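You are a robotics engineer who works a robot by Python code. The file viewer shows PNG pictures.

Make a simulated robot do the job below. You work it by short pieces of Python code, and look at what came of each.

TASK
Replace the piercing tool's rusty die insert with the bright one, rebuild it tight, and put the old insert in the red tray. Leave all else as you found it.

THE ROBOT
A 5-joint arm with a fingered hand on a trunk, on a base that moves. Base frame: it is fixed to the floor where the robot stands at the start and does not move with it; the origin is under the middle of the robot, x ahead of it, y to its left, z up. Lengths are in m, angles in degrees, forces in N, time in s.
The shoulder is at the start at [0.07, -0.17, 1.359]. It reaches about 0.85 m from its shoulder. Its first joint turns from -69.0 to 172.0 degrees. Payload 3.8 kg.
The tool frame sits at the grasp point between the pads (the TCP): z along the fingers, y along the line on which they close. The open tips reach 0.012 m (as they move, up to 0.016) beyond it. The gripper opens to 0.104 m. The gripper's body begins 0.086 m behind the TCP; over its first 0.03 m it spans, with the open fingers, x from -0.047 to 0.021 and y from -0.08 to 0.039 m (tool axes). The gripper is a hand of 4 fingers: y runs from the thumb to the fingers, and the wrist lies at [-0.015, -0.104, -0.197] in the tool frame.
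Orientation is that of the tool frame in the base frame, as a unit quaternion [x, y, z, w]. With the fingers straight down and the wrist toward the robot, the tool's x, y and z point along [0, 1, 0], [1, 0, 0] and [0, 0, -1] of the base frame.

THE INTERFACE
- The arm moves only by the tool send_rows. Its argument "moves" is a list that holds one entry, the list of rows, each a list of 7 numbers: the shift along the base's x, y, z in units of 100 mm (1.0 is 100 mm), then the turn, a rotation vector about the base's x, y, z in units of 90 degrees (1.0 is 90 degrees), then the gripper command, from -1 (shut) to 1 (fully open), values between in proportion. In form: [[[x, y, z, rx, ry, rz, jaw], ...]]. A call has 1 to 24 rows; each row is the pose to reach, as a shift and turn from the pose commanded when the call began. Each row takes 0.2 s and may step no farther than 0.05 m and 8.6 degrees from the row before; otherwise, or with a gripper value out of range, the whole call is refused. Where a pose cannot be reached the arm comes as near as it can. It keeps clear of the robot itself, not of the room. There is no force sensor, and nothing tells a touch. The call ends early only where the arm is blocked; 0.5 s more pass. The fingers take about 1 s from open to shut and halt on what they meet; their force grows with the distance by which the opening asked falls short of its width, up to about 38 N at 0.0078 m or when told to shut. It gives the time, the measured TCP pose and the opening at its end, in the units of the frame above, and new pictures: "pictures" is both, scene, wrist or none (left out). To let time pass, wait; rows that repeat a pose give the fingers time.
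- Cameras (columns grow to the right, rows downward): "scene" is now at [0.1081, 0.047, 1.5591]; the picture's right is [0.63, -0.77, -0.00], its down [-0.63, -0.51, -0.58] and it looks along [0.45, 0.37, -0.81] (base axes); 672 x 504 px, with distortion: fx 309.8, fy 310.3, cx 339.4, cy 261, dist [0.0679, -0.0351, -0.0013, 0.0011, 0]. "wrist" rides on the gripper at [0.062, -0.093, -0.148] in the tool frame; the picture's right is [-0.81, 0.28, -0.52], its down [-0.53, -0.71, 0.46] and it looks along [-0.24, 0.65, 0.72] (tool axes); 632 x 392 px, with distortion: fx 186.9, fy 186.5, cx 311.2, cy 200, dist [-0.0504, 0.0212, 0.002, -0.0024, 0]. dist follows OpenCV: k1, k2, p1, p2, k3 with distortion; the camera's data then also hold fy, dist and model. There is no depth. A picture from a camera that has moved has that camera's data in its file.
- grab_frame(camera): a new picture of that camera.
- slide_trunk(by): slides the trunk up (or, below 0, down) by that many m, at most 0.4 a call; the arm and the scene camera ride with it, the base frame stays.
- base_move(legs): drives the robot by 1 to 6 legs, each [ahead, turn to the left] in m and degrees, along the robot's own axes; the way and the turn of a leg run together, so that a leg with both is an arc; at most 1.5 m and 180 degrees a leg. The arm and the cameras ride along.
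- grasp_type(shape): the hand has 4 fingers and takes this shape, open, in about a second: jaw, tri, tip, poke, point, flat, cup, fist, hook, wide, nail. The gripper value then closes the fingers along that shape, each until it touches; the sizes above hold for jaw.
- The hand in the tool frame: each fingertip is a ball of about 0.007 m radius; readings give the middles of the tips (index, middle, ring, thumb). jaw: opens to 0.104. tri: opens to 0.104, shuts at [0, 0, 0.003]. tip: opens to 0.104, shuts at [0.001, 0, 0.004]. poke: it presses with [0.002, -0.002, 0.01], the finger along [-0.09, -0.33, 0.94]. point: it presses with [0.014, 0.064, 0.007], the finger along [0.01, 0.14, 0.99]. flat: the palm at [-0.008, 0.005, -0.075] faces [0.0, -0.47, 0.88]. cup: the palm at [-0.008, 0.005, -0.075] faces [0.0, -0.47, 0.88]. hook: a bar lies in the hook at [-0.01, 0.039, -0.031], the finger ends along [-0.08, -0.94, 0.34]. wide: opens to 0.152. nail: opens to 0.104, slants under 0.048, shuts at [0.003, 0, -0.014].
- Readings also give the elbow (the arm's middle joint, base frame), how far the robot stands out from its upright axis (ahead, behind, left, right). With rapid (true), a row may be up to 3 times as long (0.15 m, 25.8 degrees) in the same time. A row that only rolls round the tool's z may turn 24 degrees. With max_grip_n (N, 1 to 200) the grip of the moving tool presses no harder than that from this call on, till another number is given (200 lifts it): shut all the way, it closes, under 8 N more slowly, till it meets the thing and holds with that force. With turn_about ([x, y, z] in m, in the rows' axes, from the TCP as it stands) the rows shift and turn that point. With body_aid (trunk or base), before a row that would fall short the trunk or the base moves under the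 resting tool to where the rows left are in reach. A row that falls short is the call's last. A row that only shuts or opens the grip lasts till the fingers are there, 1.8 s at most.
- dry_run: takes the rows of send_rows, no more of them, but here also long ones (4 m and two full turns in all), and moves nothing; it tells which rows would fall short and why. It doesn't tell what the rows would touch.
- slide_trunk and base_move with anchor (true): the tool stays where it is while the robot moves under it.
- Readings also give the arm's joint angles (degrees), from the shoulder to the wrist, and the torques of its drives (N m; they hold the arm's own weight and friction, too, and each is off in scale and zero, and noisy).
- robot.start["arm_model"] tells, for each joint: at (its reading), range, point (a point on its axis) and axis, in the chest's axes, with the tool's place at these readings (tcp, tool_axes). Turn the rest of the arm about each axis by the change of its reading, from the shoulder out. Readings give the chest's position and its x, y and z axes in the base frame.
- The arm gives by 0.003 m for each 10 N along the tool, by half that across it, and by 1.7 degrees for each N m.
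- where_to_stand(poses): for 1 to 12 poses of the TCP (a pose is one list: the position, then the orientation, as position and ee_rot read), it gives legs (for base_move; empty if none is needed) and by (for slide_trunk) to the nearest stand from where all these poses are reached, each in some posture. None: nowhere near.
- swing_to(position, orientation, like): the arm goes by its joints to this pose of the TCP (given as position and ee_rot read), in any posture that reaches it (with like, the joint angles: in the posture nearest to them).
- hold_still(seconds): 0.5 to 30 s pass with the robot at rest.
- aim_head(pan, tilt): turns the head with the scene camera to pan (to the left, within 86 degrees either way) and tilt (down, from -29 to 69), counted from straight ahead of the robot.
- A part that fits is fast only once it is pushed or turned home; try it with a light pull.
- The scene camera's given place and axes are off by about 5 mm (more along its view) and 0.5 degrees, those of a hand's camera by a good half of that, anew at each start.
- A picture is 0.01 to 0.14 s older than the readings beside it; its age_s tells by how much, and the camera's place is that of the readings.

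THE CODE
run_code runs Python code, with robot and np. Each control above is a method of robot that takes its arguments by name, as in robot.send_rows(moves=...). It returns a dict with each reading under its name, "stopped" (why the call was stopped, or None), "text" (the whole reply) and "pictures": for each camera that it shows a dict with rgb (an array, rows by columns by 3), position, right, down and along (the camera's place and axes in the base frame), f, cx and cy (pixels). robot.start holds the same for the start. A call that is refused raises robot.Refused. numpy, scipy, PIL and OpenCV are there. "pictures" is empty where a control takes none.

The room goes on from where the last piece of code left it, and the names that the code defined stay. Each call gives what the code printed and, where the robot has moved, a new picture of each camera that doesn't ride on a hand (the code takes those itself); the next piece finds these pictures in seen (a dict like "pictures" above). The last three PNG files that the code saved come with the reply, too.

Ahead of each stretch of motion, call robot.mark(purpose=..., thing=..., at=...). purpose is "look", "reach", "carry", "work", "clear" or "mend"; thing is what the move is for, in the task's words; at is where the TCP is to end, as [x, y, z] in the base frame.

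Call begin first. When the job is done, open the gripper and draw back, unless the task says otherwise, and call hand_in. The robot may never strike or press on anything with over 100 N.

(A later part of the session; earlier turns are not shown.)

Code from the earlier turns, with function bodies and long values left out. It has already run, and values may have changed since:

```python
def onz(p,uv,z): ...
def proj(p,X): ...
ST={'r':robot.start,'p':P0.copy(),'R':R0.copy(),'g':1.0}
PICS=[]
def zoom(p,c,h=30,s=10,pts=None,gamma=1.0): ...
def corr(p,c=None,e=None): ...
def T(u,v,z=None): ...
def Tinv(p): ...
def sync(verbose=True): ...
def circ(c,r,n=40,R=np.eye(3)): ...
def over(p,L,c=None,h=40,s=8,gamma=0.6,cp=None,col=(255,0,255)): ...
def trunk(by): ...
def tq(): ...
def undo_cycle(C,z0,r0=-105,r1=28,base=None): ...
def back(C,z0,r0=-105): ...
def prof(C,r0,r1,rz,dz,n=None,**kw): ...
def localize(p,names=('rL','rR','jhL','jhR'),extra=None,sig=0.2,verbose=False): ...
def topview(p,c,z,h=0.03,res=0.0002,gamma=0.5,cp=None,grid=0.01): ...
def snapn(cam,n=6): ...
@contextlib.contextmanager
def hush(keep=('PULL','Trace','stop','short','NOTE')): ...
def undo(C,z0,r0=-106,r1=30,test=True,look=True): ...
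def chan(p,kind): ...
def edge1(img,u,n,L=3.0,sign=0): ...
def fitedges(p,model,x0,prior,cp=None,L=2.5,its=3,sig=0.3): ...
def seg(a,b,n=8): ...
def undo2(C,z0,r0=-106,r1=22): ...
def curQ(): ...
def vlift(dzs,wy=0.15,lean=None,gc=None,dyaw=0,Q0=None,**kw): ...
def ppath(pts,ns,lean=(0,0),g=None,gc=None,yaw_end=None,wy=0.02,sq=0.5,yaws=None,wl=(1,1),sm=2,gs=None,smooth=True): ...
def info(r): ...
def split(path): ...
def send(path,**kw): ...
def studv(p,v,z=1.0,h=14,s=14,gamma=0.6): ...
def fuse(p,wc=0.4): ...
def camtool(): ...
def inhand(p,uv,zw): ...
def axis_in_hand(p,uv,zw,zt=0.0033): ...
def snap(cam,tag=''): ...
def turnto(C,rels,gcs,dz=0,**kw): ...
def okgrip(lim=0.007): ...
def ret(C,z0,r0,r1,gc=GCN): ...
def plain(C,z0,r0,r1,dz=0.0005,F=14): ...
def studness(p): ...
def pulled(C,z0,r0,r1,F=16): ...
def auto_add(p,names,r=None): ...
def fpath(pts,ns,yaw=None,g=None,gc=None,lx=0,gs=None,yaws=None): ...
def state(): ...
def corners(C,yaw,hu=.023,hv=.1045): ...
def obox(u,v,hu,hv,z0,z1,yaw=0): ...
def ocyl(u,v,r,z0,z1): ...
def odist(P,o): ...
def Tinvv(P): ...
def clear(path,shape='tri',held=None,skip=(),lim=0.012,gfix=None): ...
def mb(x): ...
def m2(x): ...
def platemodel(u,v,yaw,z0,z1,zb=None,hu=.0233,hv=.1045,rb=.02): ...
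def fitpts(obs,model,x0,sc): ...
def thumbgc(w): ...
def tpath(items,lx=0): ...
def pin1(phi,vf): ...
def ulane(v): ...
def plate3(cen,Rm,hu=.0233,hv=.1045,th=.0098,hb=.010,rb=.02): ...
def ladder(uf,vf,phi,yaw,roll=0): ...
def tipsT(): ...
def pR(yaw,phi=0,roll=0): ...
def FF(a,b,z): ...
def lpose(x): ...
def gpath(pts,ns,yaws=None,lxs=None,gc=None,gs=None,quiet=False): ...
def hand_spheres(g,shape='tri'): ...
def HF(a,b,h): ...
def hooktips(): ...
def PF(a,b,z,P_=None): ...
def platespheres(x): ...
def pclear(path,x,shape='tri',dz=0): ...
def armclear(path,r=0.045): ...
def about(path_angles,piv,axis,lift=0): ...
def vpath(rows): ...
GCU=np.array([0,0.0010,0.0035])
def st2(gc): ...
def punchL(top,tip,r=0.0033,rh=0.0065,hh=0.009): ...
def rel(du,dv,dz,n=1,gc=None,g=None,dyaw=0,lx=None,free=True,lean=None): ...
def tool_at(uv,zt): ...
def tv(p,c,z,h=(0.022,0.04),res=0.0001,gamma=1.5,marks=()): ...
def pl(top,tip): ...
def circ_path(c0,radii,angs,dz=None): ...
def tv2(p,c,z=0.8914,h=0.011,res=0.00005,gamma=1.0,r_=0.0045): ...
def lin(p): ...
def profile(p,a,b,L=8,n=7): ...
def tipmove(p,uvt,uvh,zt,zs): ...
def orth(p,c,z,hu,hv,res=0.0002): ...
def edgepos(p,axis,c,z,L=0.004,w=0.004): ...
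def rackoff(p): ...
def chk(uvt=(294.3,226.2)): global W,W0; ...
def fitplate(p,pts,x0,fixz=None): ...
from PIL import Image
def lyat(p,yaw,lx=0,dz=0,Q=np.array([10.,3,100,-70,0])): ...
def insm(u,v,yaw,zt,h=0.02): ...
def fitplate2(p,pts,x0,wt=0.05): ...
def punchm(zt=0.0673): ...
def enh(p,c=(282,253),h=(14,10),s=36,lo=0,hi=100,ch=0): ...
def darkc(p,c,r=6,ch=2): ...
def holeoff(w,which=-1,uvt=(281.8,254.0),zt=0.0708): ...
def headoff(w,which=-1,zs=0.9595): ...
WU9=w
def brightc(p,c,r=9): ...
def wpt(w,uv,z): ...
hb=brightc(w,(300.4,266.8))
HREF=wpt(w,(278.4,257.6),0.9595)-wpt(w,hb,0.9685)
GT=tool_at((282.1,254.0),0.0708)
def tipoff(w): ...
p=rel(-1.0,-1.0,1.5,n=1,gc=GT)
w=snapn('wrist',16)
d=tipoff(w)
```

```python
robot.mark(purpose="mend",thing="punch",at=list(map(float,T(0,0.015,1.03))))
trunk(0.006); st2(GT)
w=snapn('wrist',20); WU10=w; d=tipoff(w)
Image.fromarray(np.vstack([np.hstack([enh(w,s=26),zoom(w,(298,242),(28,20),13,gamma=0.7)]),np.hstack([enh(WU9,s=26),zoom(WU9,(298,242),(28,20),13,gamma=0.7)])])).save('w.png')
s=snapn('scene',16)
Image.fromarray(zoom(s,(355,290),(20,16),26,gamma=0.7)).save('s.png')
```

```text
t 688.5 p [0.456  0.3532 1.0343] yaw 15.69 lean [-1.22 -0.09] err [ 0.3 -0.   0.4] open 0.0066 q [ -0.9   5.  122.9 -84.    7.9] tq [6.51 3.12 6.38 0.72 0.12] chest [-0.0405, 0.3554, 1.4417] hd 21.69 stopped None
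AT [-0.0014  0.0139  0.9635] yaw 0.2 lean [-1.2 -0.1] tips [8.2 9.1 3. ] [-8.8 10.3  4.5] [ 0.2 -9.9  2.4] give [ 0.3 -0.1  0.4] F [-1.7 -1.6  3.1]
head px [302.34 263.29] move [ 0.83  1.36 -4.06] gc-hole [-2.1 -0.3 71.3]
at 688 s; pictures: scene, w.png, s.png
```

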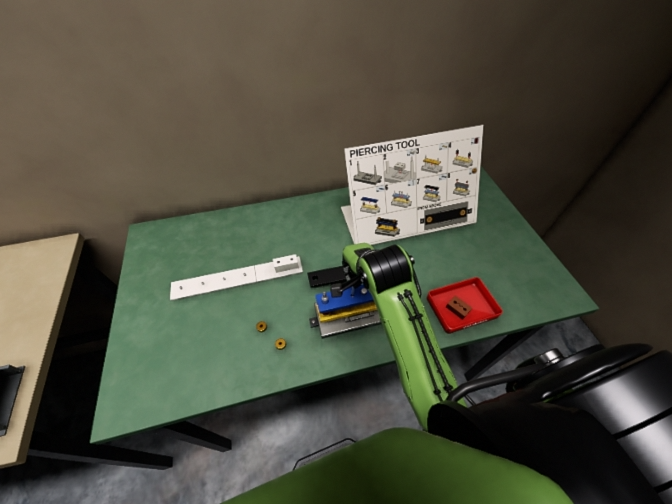

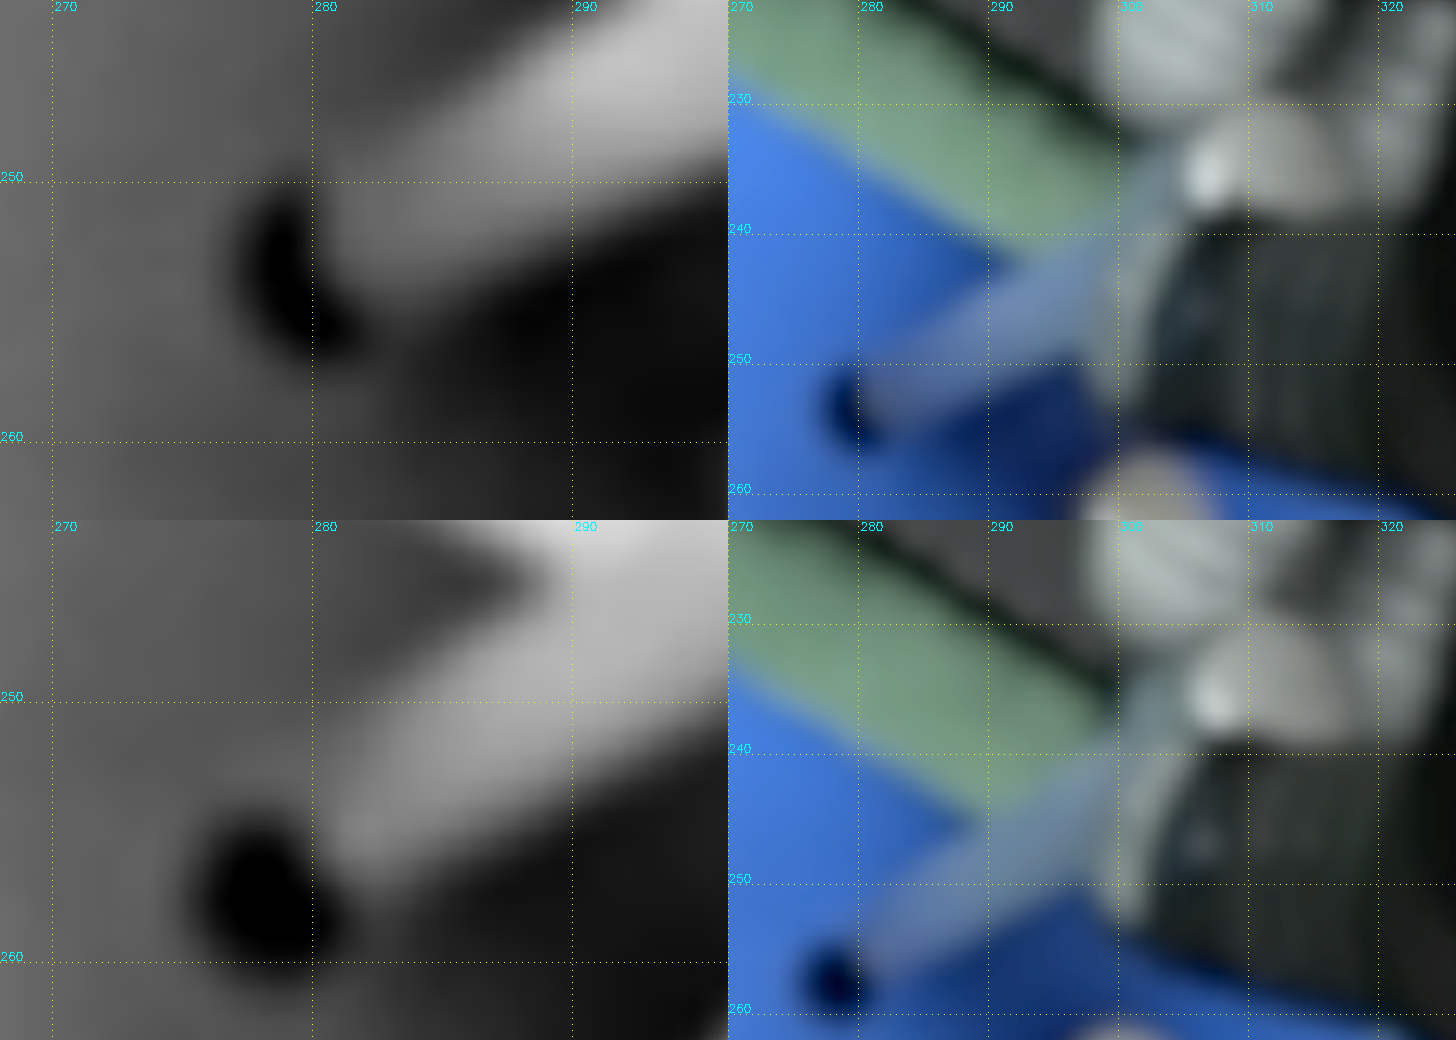

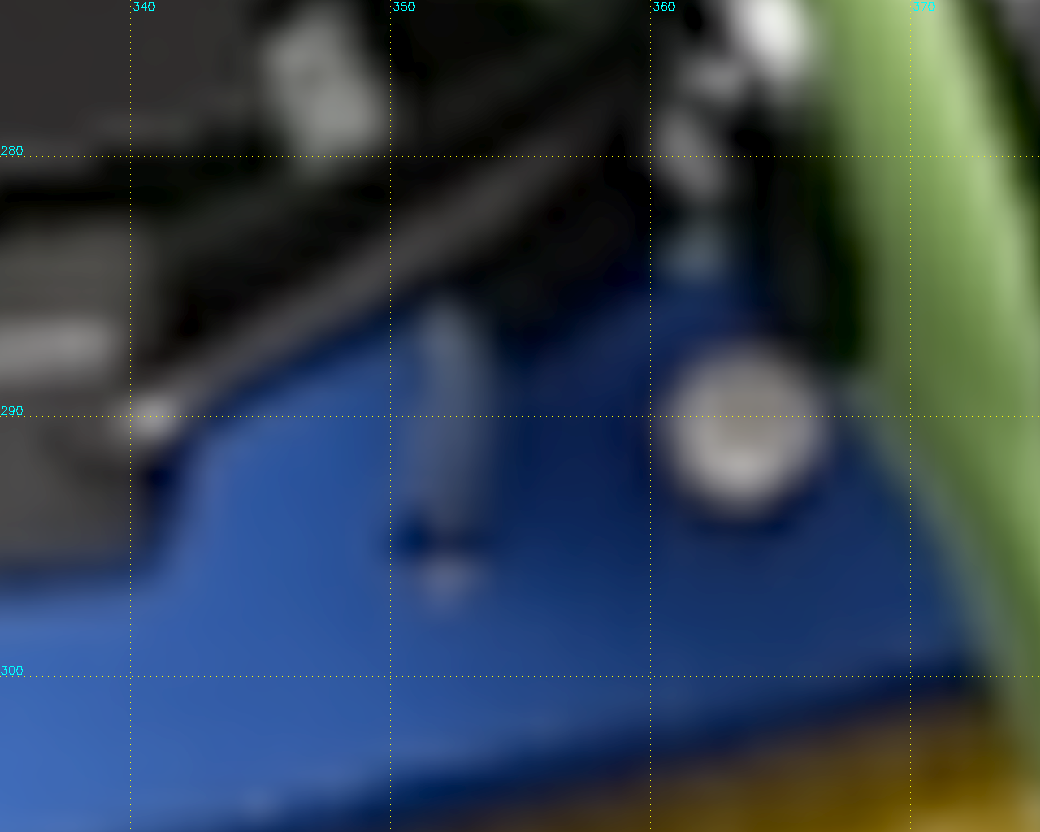

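```python
GT=tool_at((283.0,251.7),0.0705); print((GT*1000).round(1))
d=tipoff(w); sync()
p=rel(d[0],d[1],-1.0,n=1,gc=GT,lean=(2.0,-0.4))
send(p); t0=tq(); st2(GT)
w=snapn('wrist',20); d=tipoff(w)
Image.fromarray(np.hstack([enh(w,s=26),enh(w,s=26,ch=2,hi=200)])).save('w.png')
```

```text
[-0.8  4.  70.5]
head px [302.34 263.29] move [-2.28  1.18 -4.42] gc-hole [-2.1 -0.3 71.3]
sync shift [-0.2  0.   0.6] spread [0.4 0.6 0.7] meas-cmd [ 0.5 -0.1 -0.2] rot [-0.12  0.06  0.34]
yaw 0.1 lean [ 2.  -0.4] q [  2.   5. 121. -88.   7.]
t 689.2 p [0.4565 0.3546 1.0336] yaw 15.52 lean [ 1.78 -0.49] err [-0.3 -0.7 -0.1] open 0.0076 q [  1.6   4.6 121.4 -88.2   7.3] tq [6.28 1.76 5.95 0.7  0.03] chest [-0.0406, 0.3553, 1.4417] hd 21.69 stopped None
AT [-0.0011  0.0148  0.963 ] yaw 0.0 lean [ 1.8 -0.5] tips [ 7.3 10.1  3.1] [-8.8 10.3  4.5] [ 0.2 -9.9  2.4] give [-0.5 -0.6 -0.1] F [0. 0. 0.]
head px [303.88 262.58] move [-0.44 -0.34 -3.69] gc-hole [-0.4  1.7 70.7]
at 689 s; pictures: scene, w.png
```

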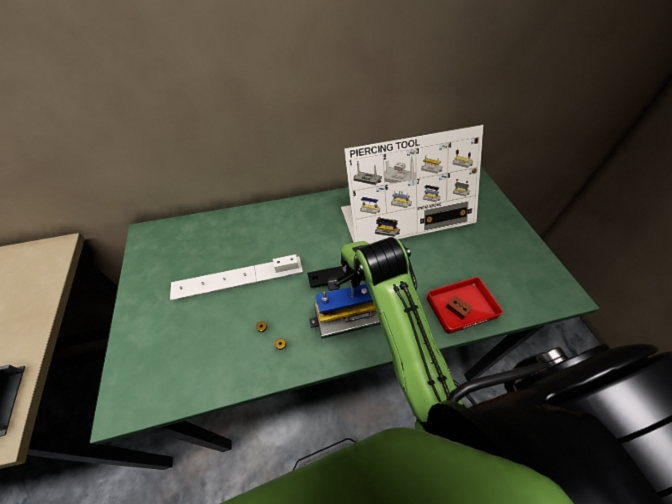

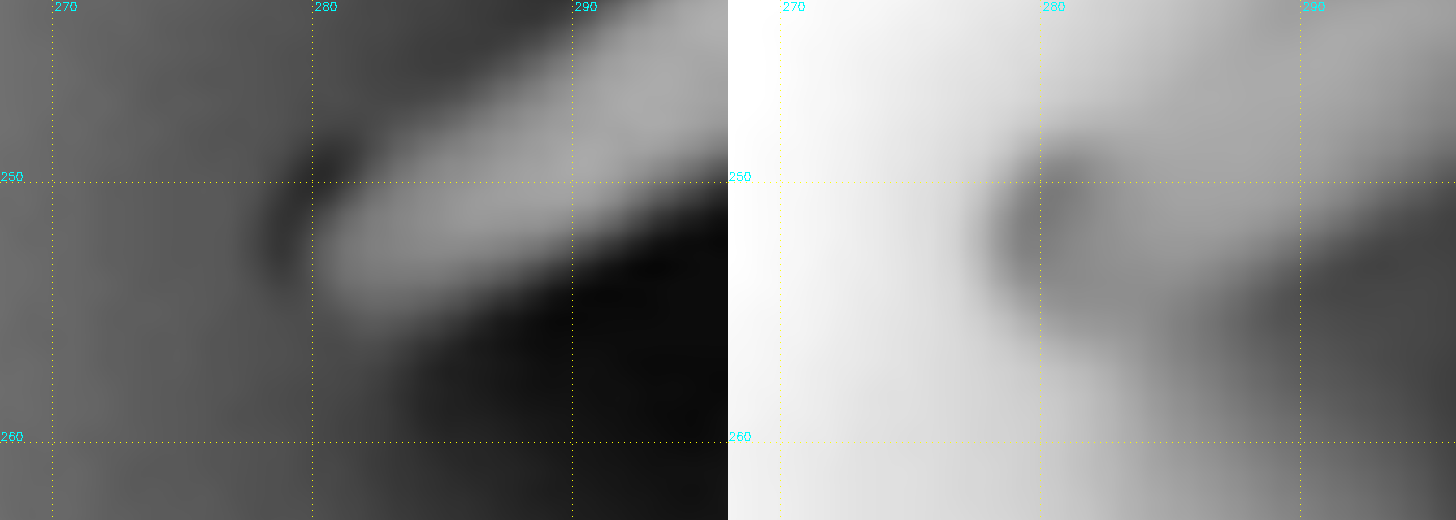

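```python
GT=tool_at((282.7,253.1),0.0705); print((GT*1000).round(1))
d=tipoff(w)
p=rel(d[0]*0.8,d[1]*0.8,-1.5,n=1,gc=GT)
send(p); t0=tq(); st2(GT)
w=snapn('wrist',20); d=tipoff(w)
Image.fromarray(np.hstack([enh(w,s=26),enh(w,s=26,ch=2,hi=200)])).save('w.png')
```

```text
[-1.1  2.2 70.5]
head px [303.88 262.58] move [ 1.38  0.02 -3.75] gc-hole [-0.4  1.7 70.7]
yaw 0.1 lean [ 2.  -0.4] q [  2.   5. 121. -88.   7.]
t 689.7 p [0.4566 0.3538 1.0332] yaw 15.52 lean [ 1.78 -0.49] err [-1.2 -1.9  1. ] open 0.0076 q [  1.6   4.6 121.1 -87.7   7.3] tq [7.38 2.44 5.68 0.73 0.1 ] chest [-0.0406, 0.3553, 1.4417] hd 21.69 stopped None
AT [-0.003   0.0136  0.9627] yaw 0.0 lean [ 1.8 -0.5] tips [ 7.3 10.1  3.1] [-8.8 10.3  4.5] [ 0.2 -9.9  2.4] give [-1.7 -1.5  1. ] F [0. 0. 0.]
head px [304.15 262.44] move [ 1.27  0.22 -2.63] gc-hole [-0.3  1.5 69.6]
at 690 s; pictures: scene, w.png
```

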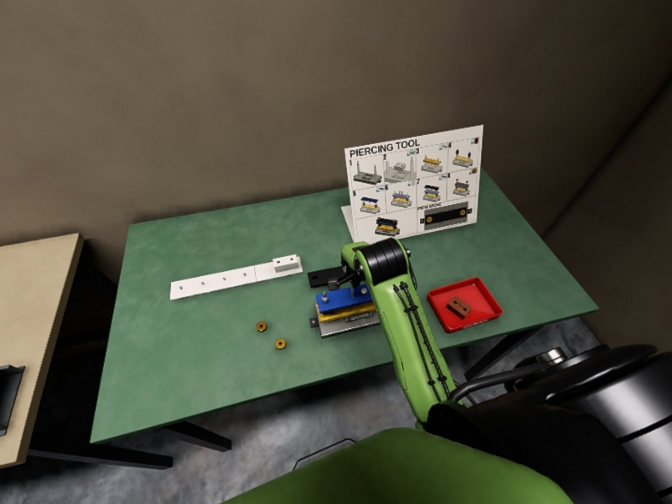

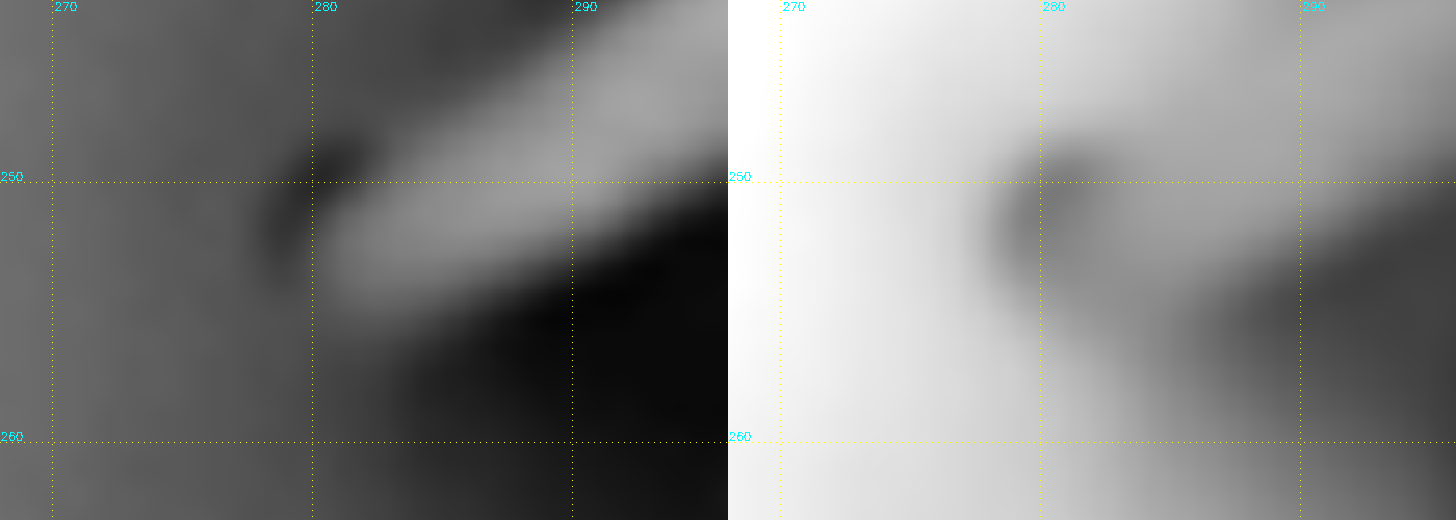

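```python
p=rel(0.8,0.5,-0.3,n=1,gc=GT)
send(p); t0=tq(); st2(GT)
w=snapn('wrist',20); d=tipoff(w)
Image.fromarray(np.hstack([enh(w,s=26),enh(w,s=26,ch=2,hi=200)])).save('w.png')
```

```text
yaw 0.2 lean [ 2.  -0.4] q [  2.   4. 120. -88.   7.]
t 690.3 p [0.4576 0.3557 1.0316] yaw 15.77 lean [ 1.86 -0.4 ] err [-0.9 -0.6 -0.3] open 0.0076 q [  1.6   4.5 120.8 -87.5   7.3] tq [6.9  2.87 6.01 0.64 0.04] chest [-0.0406, 0.3554, 1.4417] hd 21.69 stopped None
AT [-0.0016  0.0153  0.9611] yaw 0.3 lean [ 1.9 -0.4] tips [ 7.3 10.1  3.1] [-8.8 10.3  4.5] [ 0.2 -9.9  2.4] give [-1.  -0.4 -0.3] F [0. 0. 0.]
head px [304.88 263.12] move [ 0.71 -0.66 -1.75] gc-hole [ 0.3  2.3 68.7]
at 690 s; pictures: scene, w.png
```

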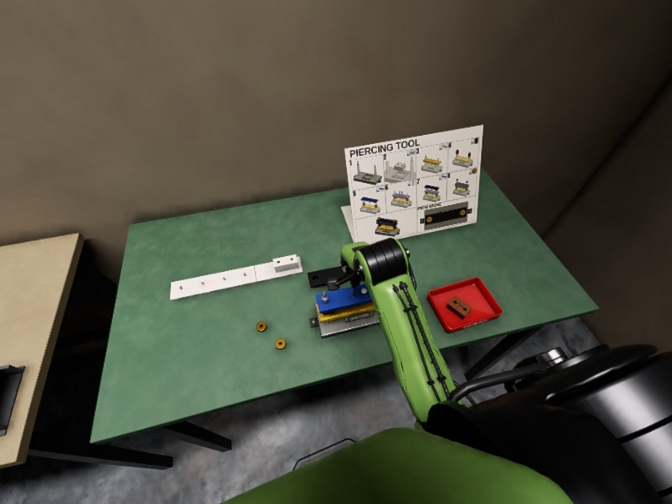

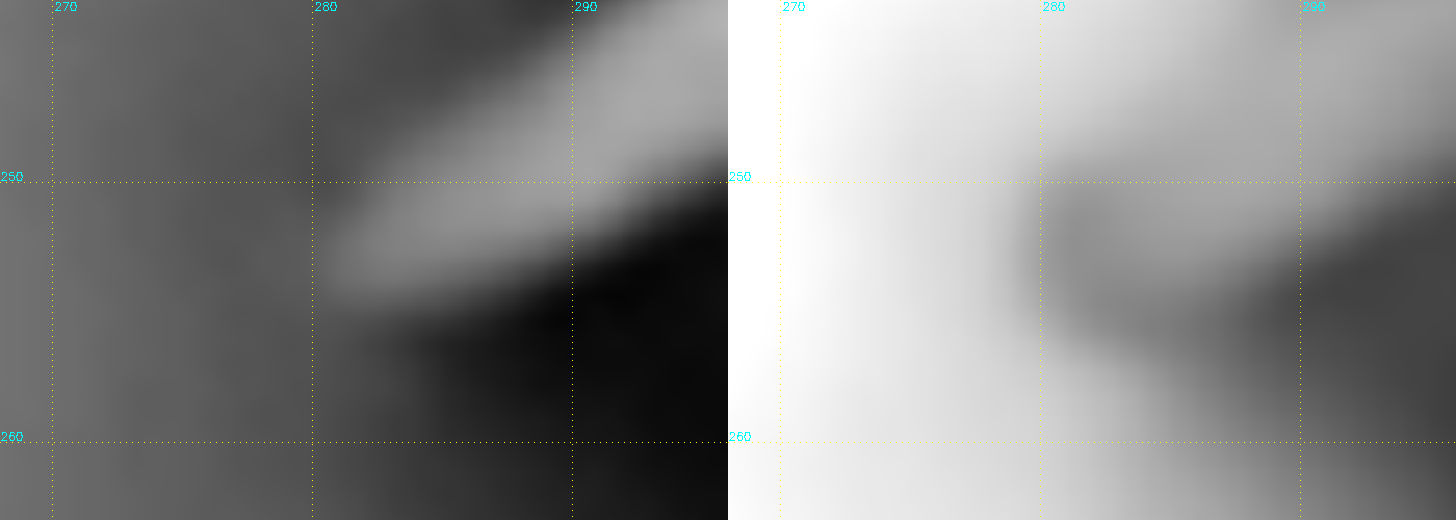

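```python
robot.mark(purpose="carry",thing="punch",at=list(map(float,T(-0.0005,0.015,0.966))))
trunk(-0.005); st2(GT)
w=snapn('wrist',16); d=tipoff(w)
Image.fromarray(np.hstack([enh(w,s=26),zoom(w,(298,242),(28,20),13,gamma=0.7)])).save('w.png')
```

```text
t 691.0 p [0.4587 0.3554 1.0271] yaw 15.77 lean [ 1.86 -0.4 ] err [ 0.2 -0.9  0.2] open 0.008 q [  1.7   4.5 120.8 -87.6   7.3] tq [6.1  2.57 5.69 0.61 0.08] chest [-0.0418, 0.3538, 1.4378] hd 21.69 stopped None
AT [-0.0007  0.0147  0.9566] yaw 0.3 lean [ 1.9 -0.4] tips [8.4 8.9 2.9] [-8.8 10.3  4.5] [  0.  -11.1   3.4] give [-0.  -1.   0.2] F [-0.2  0.9 -1.3]
head px [306.19 263.16] move [-0.44 -0.24  3.05] gc-hole [ 1.4  1.9 63.9]
at 691 s; pictures: scene, w.png
```

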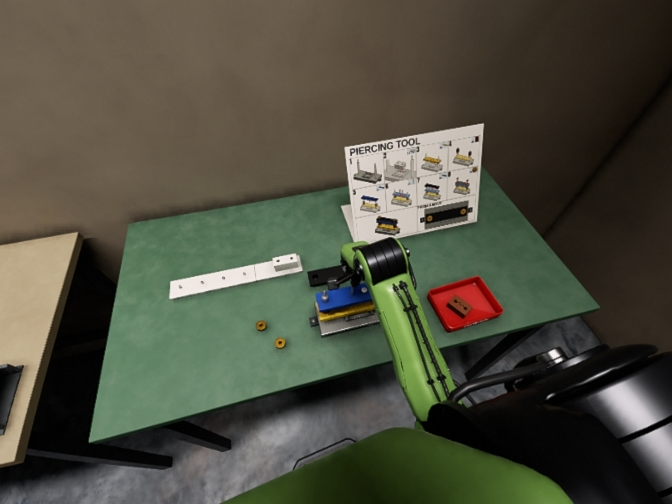

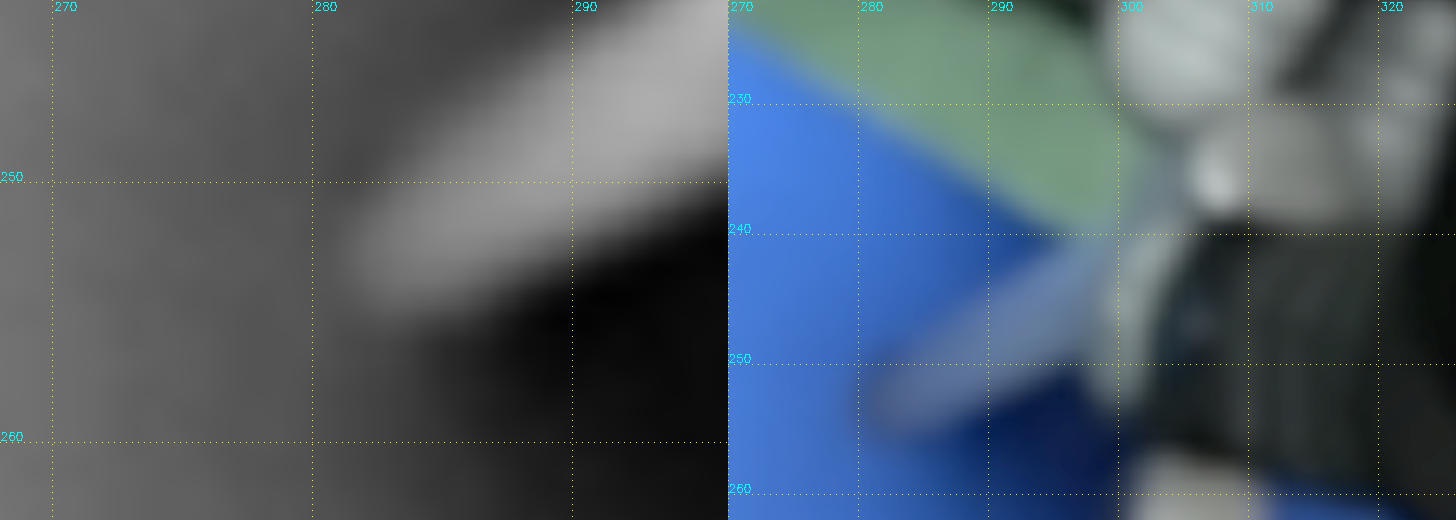

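```python
p=rel(-1.3,-1.5,-7,n=2,gc=GCU,lean=(0.8,-0.2))
send(p); st2(GCU)
w=snapn('wrist',16); d=tipoff(w)
Image.fromarray(zoom(w,(298,246),(30,25),16,gamma=0.7)).save('w.png')
```

```text
yaw -0.0 lean [ 0.8 -0.2] q [  0.   5. 120. -85.   8.]
t 691.7 p [0.4579 0.3544 1.0253] yaw 15.69 lean [ 0.37 -0.28] err [ 0.4 -0.1  5.4] open 0.0087 q [  0.6   4.7 121.  -85.3   7.4] tq [ 2.06  2.91  2.03 -0.37  0.02] chest [-0.0412, 0.3551, 1.4402] hd 21.69 stopped None
AT [-0.0006  0.0156  1.0218] yaw 0.2 lean [ 0.4 -0.3] tips [8.4 8.9 2.9] [-8.3  9.6  3.3] [  0.  -11.1   3.4] give [ 0.3 -0.2  5.4] F [  0.5   0.6 -11.6]
head px [306.16 263.47] move [-1.73  0.22  4.21] gc-hole [ 1.   1.2 62.8]
at 692 s; pictures: scene, w.png
```

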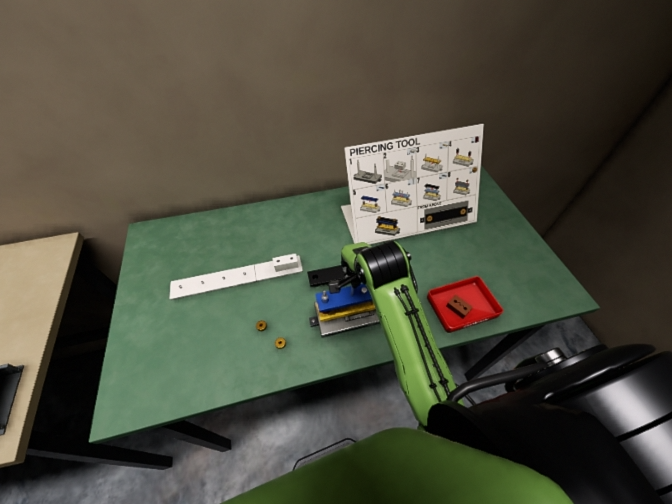

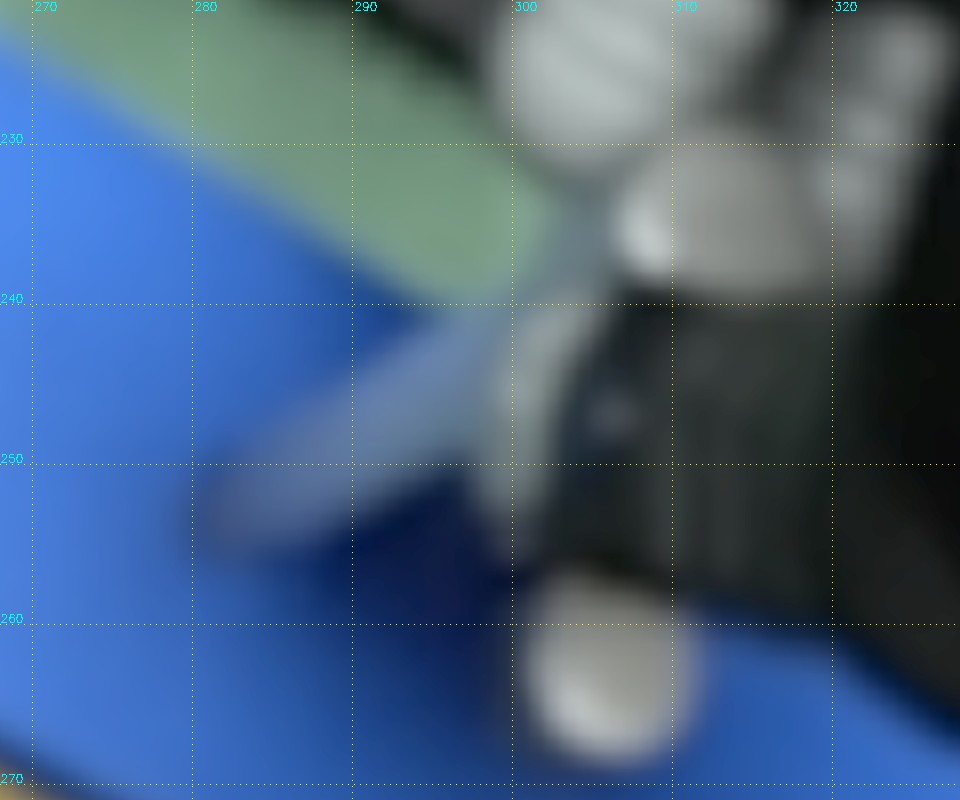

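```python
robot.mark(purpose="mend",thing="punch",at=list(map(float,T(-0.002,0.0155,1.021))))
p=rel(-1.6,0,4.0,n=1,gc=GCU)
send(p); st2(GCU)
w=snapn('wrist',16); d=tipoff(w)
Image.fromarray(np.hstack([enh(w,s=26),zoom(w,(298,246),(28,20),13,gamma=0.7)])).save('w.png')
```

```text
yaw -0.1 lean [ 0.8 -0.2] q [  0.   5. 121. -85.   8.]
t 692.2 p [0.457  0.3536 1.0274] yaw 15.52 lean [ 0.71 -0.39] err [ 1.  -0.5  3.5] open 0.0086 q [  0.5   4.8 121.4 -85.8   7.4] tq [4.27 2.18 4.37 0.39 0.03] chest [-0.0397, 0.3549, 1.4386] hd 21.69 stopped None
AT [-0.0017  0.0151  1.0239] yaw 0.0 lean [ 0.7 -0.4] tips [8.8 8.9 3.5] [-8.3  9.6  3.3] [ 0.8 -9.9  2.3] give [ 0.8 -0.7  3.5] F [ 0.2  1.5 -5.5]
head px [305.39 262.15] move [-0.19  1.28  3.09] gc-hole [-0.1  0.3 63.9]
at 692 s; pictures: scene, w.png
```

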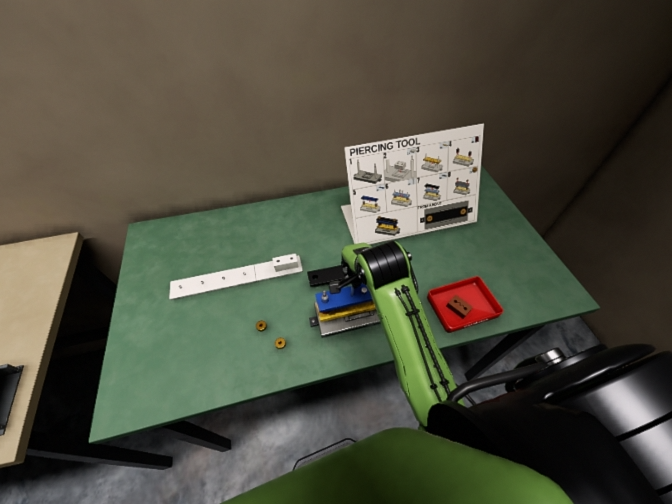

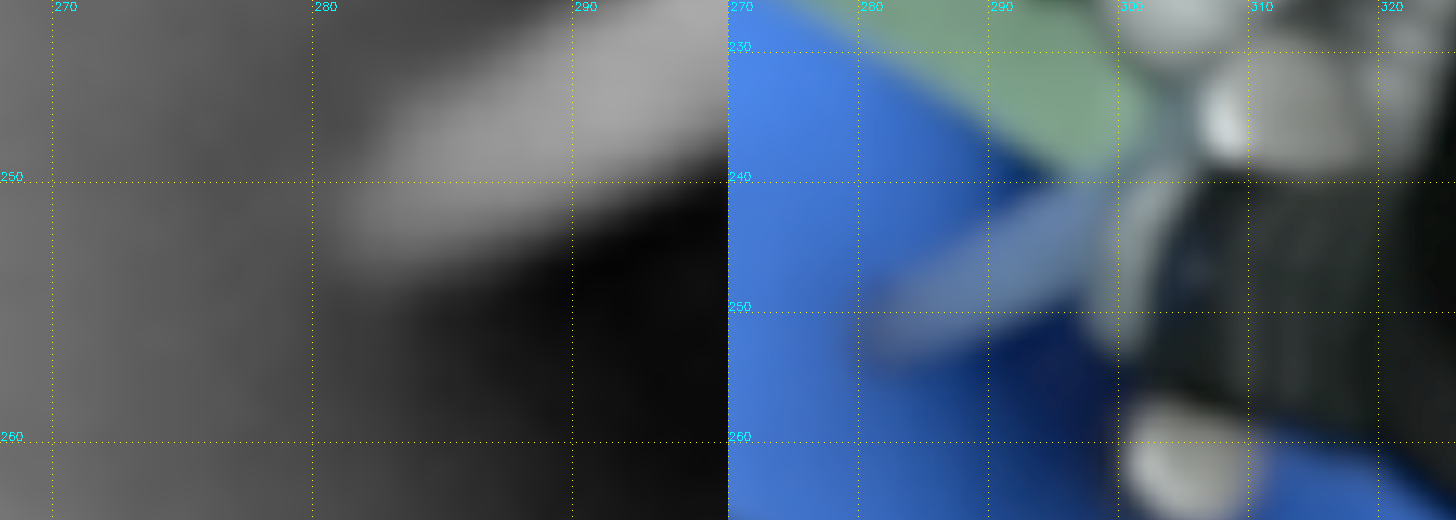

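```python
sync()
GH=GCU+[-0.001,0.001,0]
a=ST['p']+ST['R']@GH+[0,0,0.001]
p=gpath([a,a,a],[1,2,1],yaws=[5,-5,0],lxs=0.5,gc=GH)
send(p); st2(GCU)
w=snapn('wrist',16); d=tipoff(w)
Image.fromarray(np.hstack([enh(w,s=26),zoom(w,(298,246),(28,20),13,gamma=0.7)])).save('w.png')
```

```text
sync shift [-0.3 -0.7  0.2] spread [0.3 0.7 0.2] meas-cmd [1.3 0.2 3.4] rot [-0.16 -0.14  0.1 ]
yaw [ 5. -0. -5. -0.] lx [0.5 0.5 0.5 0.5] ly [-3.5 -0.3  2.9 -0.3] q [  0.   5. 121. -85.   8.]
t 693.5 p [0.4553 0.3543 1.0268] yaw 15.27 lean [ 0.25 -0.05] err [-0.3  0.9  1.8] open 0.0086 q [  0.    4.8 121.7 -85.2   7.9] tq [4.54 1.63 3.76 0.22 0.04] chest [-0.04, 0.3552, 1.4388] hd 21.69 stopped None
AT [-0.0031  0.0162  1.0233] yaw -0.2 lean [ 0.3 -0. ] tips [8.8 8.9 3.5] [-8.3  9.6  3.3] [-0.1 -9.4  3.2] give [-0.1  1.   1.8] F [ 0.2  2.6 -6.8]
head px [306.53 262.21] move [-0.25  0.19  4.01] gc-hole [-0.6  1.  63. ]
at 693 s; pictures: scene, w.png
```

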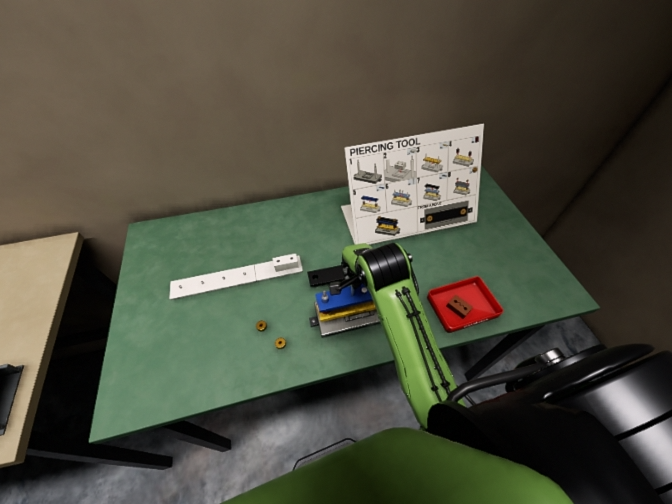

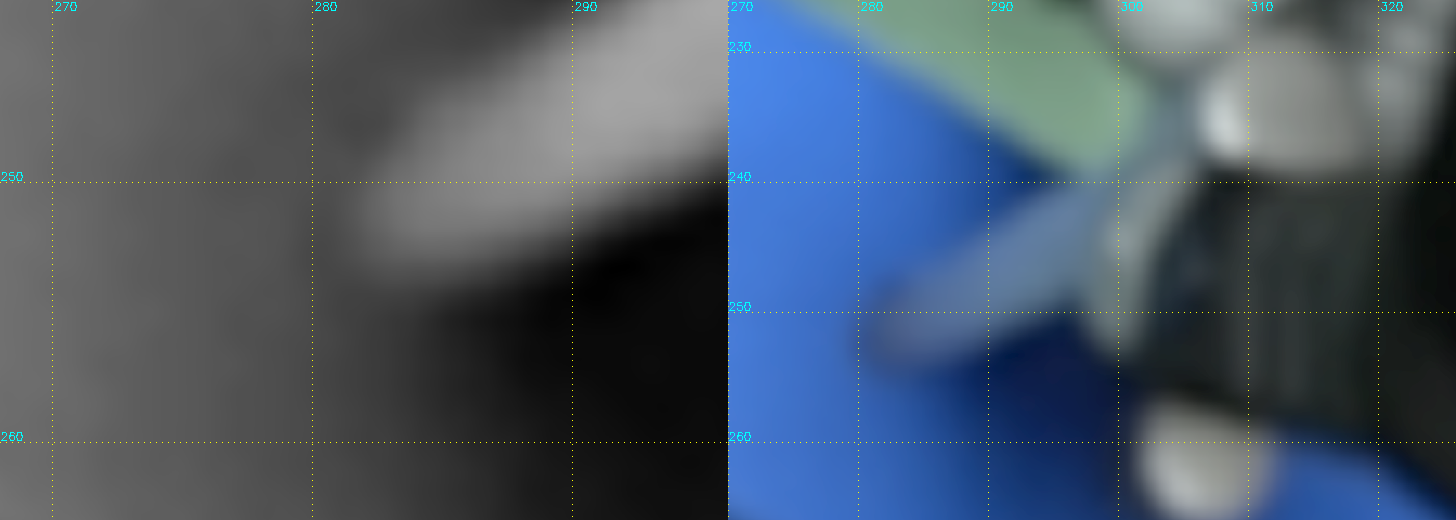

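```python
def vertover(w,uvh,zs=0.9595,top=0.0685):
    h=onz(corr(w),uvh,zs); return [circ(h,0.004),circ(h+[0,0,0.03],0.004),circ(h+[0,0,top-0.0095],0.004),circ(h+[0,0,top-0.009],0.0072),circ(h+[0,0,top],0.0072)]
w=snapn('wrist',20)
hb=brightc(w,(306.5,262.2)); uh=proj(corr(w),onz(corr(w),hb,0.9685)+HREF)[0]; print(uh)
W44=[p_ for p_ in PICS if p_['cam']=='wrist' and abs(p_['tcp'][0][2]-1.0259)<0.0012 and abs(Tinv(p_['tcp'][0])[1]+0.015)<0.004][-1]
Image.fromarray(np.vstack([over(w,vertover(w,uh),c=(298,242),h=(24,16),s=24,gamma=0.7),over(W44,vertover(W44,(282.69,253.74),top=0.0676),c=(298,242),h=(24,16),s=24,gamma=0.7)])).save('w.png')
s=snapn('scene',24)
Image.fromarray(over(s,[np.linspace(T(0,0.015,0.9595),T(0,0.015,1.028),5),circ(T(0,-0.015,0.9685),0.0072),circ(T(0,0.015,0.9595),0.004)],c=(355,287),h=(20,16),s=26,gamma=0.6)).save('s.png')
```

```text
[283.799  252.4331]
at 693 s; pictures: w.png, s.png
```

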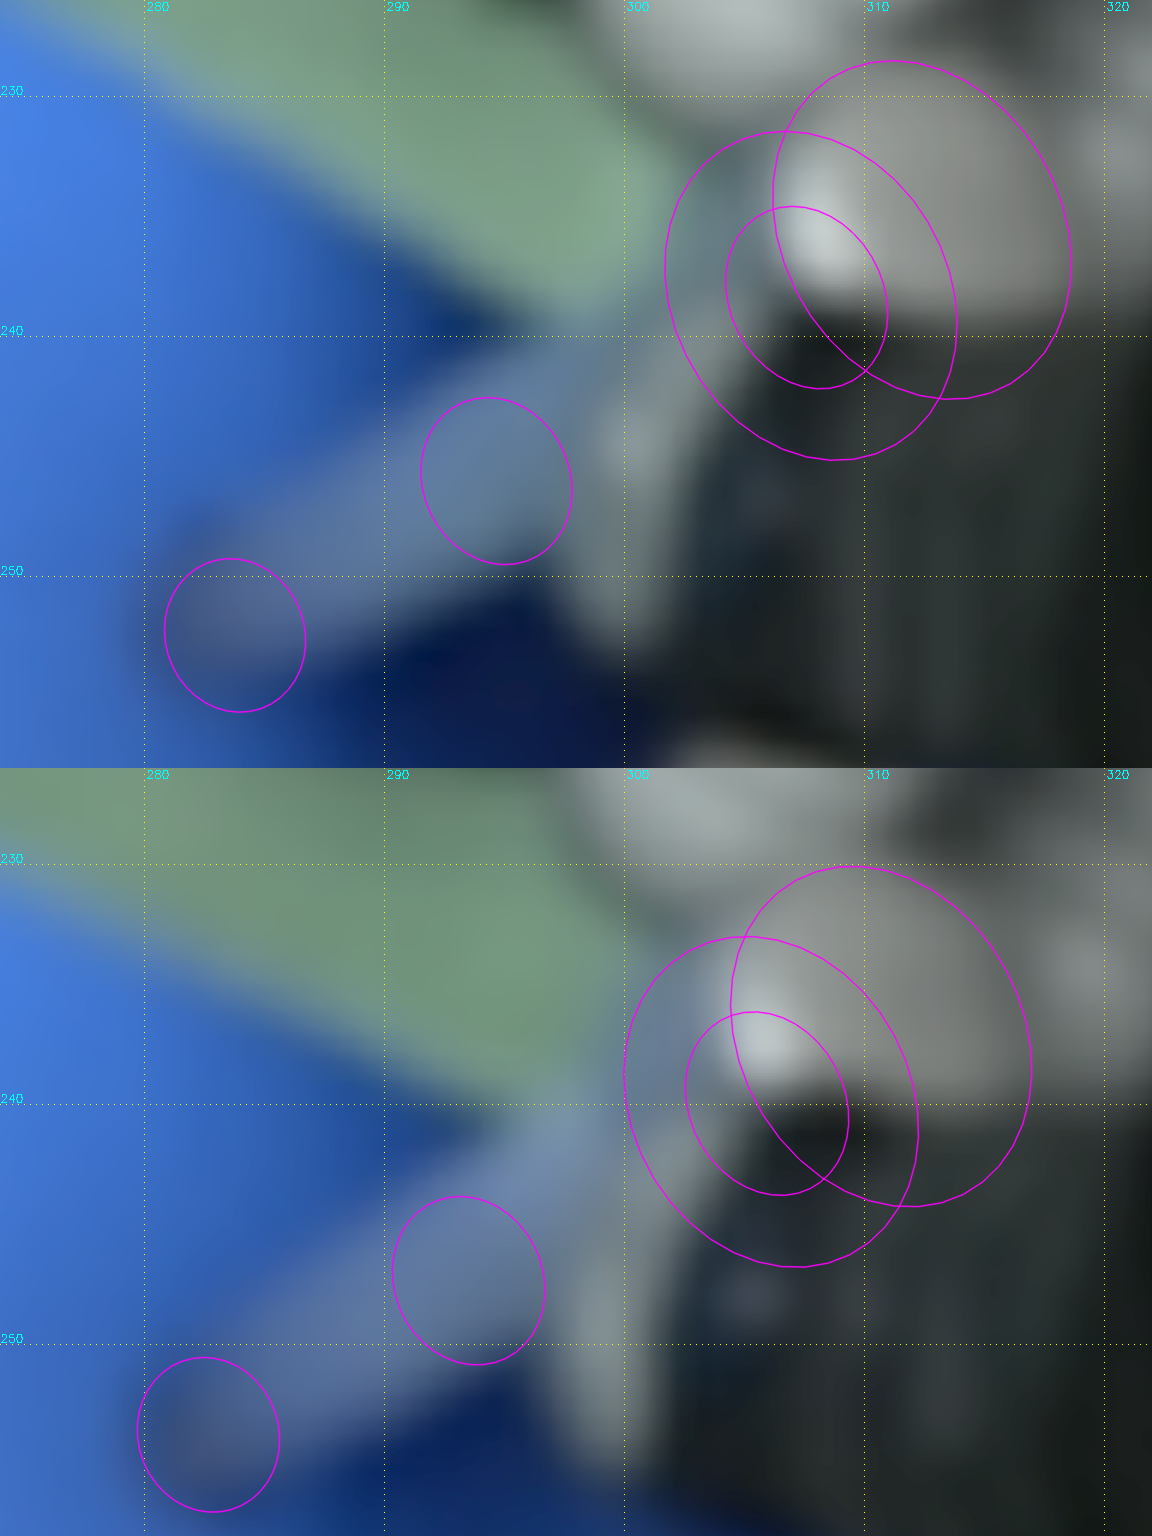

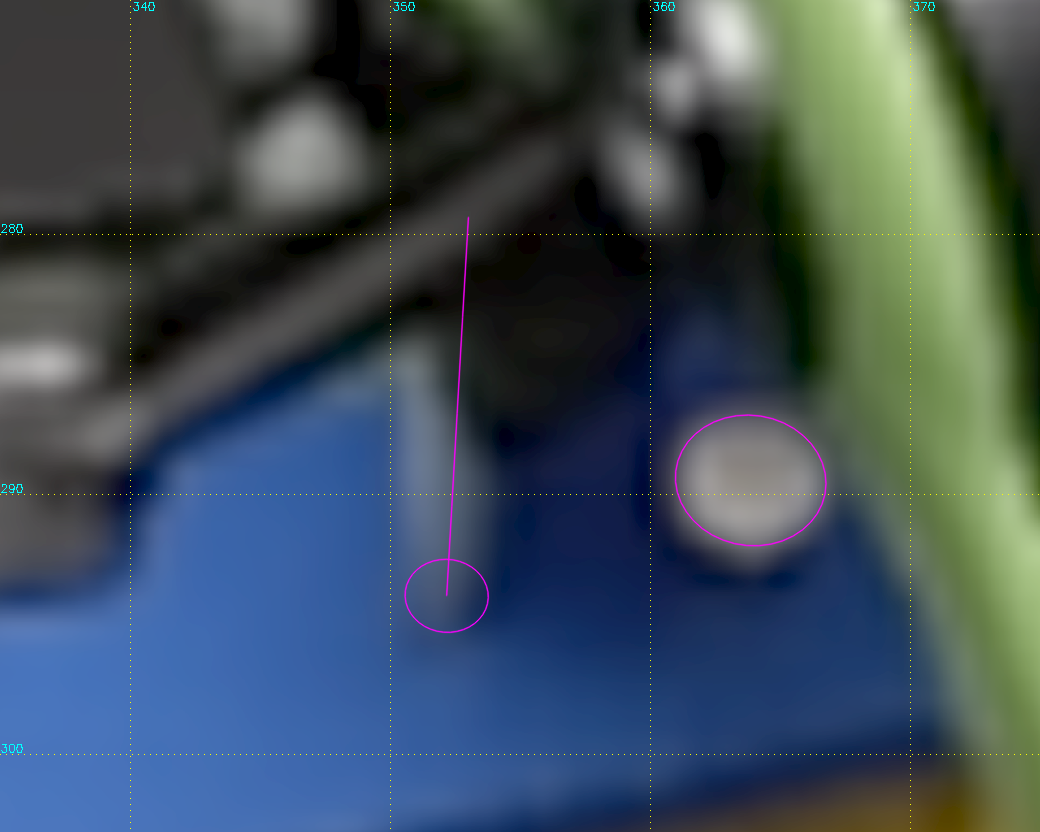

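```python
trunk(0.0045); st2(GCU)
w=snapn('wrist',20); d=tipoff(w)
Image.fromarray(np.vstack([np.hstack([enh(w,s=26),enh(w,s=26,ch=2,hi=200)])])).save('w.png')
Image.fromarray(zoom(w,(298,246),(28,24),18,gamma=0.7)).save('w2.png')
```

```text
t 694.1 p [0.455  0.3531 1.029 ] yaw 15.27 lean [ 0.5 -0.1] err [-0.6 -0.3 -0.5] open 0.0084 q [ -0.1   4.8 121.6 -85.3   7.9] tq [6.41 2.22 6.33 0.66 0.02] chest [-0.0409, 0.3544, 1.4432] hd 21.69 stopped None
AT [-0.0038  0.0151  1.0255] yaw -0.2 lean [ 0.5 -0.1] tips [ 8.7 10.5  3.4] [-8.4  9.5  4.6] [-0.1 -9.4  3.2] give [-0.7 -0.1 -0.5] F [-1.1  0.7  0.6]
head px [305.08 261.7 ] move [0.89 0.87 0.8 ] gc-hole [-1.4  0.4 66.2]
at 694 s; pictures: scene, w.png, w2.png
```

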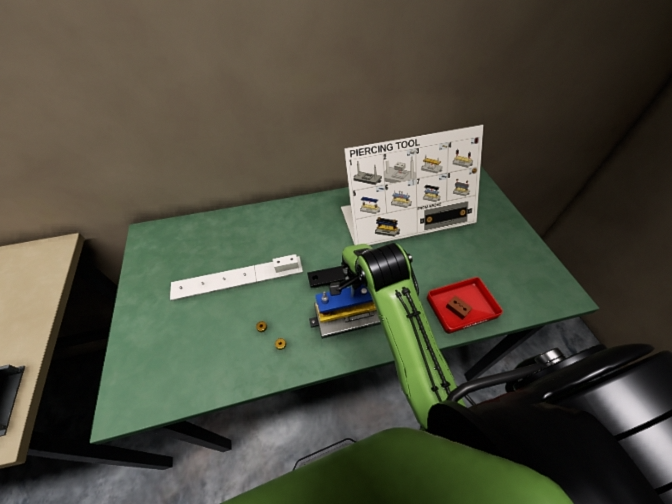

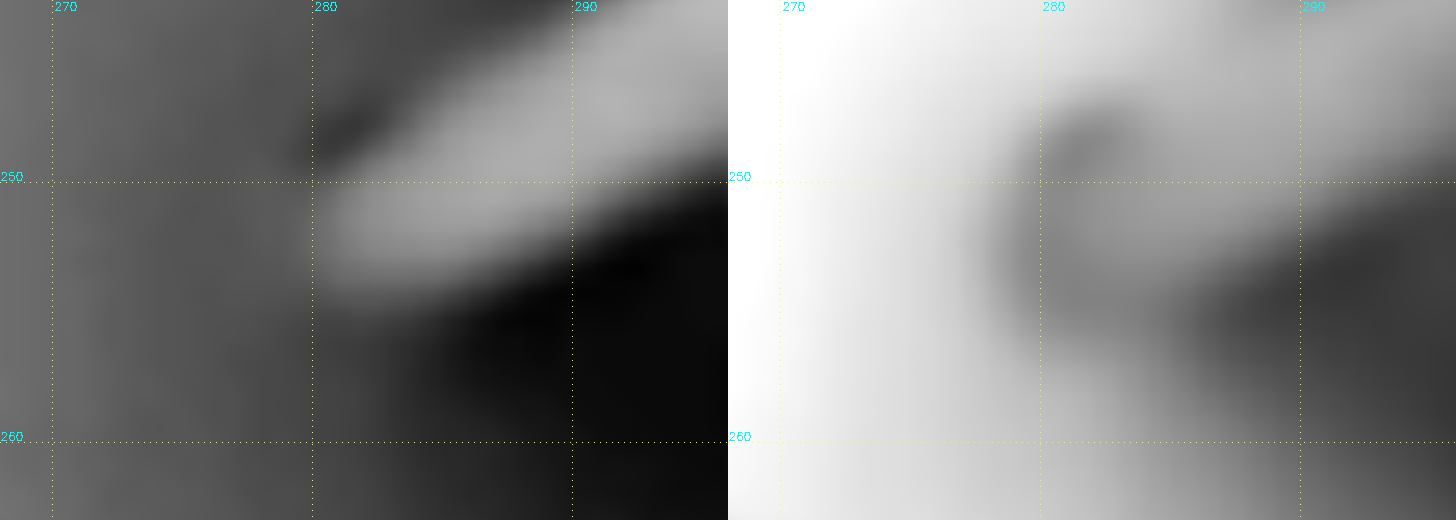

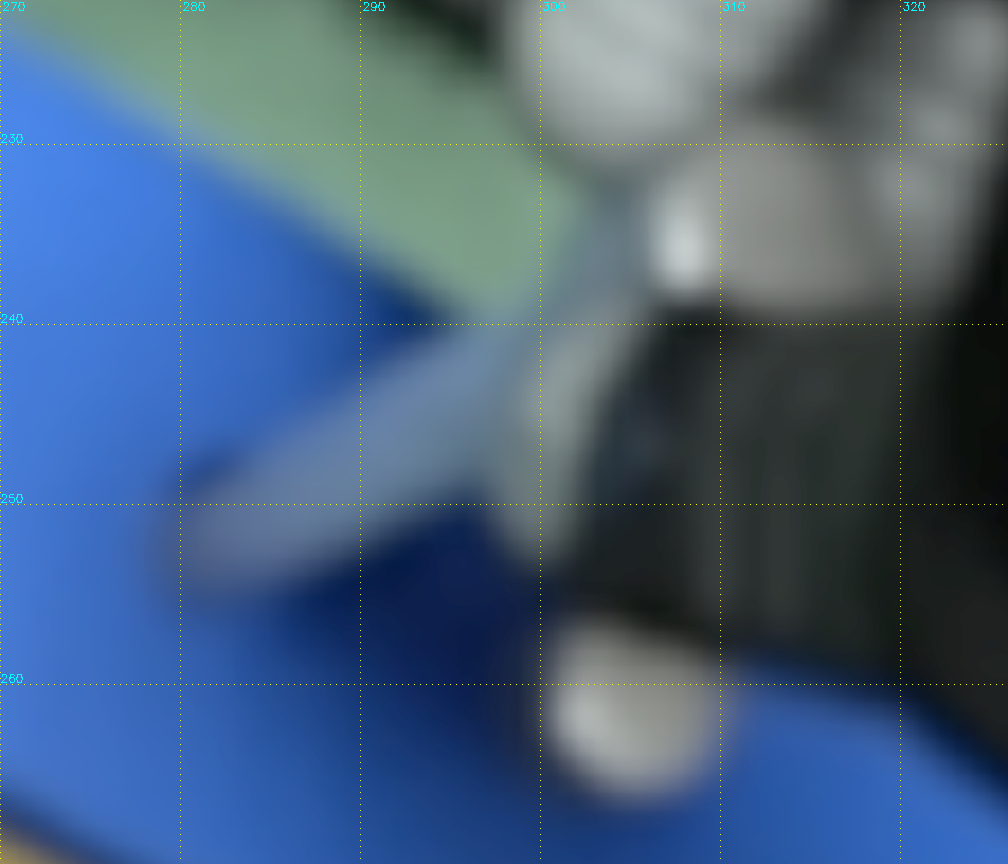

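```python
sync()
GT=tool_at((281.5,252.7),0.0695); print((GT*1000).round(1)); d=tipoff(w)
p=rel(0.0,0.0,0.3,n=1,gc=GH,lean=(-1.3,-0.2))
send(p); t0=tq(); st2(GCU)
w=snapn('wrist',20); d=tipoff(w)
Image.fromarray(np.vstack([np.hstack([enh(w,s=26),enh(w,s=26,ch=2,hi=200)])])).save('w.png')
```

```text
sync shift [-0.3  0.4 -0.3] spread [0.7 0.4 0.3] meas-cmd [-0.4 -0.7 -0.2] rot [ 0.19  0.06 -0.23]
[ 0.8  1.4 69.5]
head px [305.08 261.7 ] move [ 1.6  -1.08 -0.2 ] gc-hole [-1.4  0.4 66.2]
yaw 0.4 lean [-1.3 -0.2] q [ -1.   5. 122. -83.   8.]
t 694.9 p [0.4556 0.3539 1.0299] yaw 15.85 lean [-1.12 -0.16] err [0.3 0.1 0.4] open 0.0084 q [ -1.1   4.8 122.2 -83.3   7.6] tq [5.86 3.13 6.41 0.8  0.14] chest [-0.0405, 0.3546, 1.4432] hd 21.69 stopped None
AT [-0.0029  0.0158  1.0264] yaw 0.3 lean [-1.1 -0.2] tips [ 8.7 10.5  3.4] [-8.4  9.5  4.6] [-0.1 -9.4  3.2] give [0.4 0.  0.4] F [0. 0. 0.]
head px [305.25 263.46] move [ 0.01 -2.34 -0.81] gc-hole [-1.7  1.7 66.8]
at 695 s; pictures: scene, w.png
```

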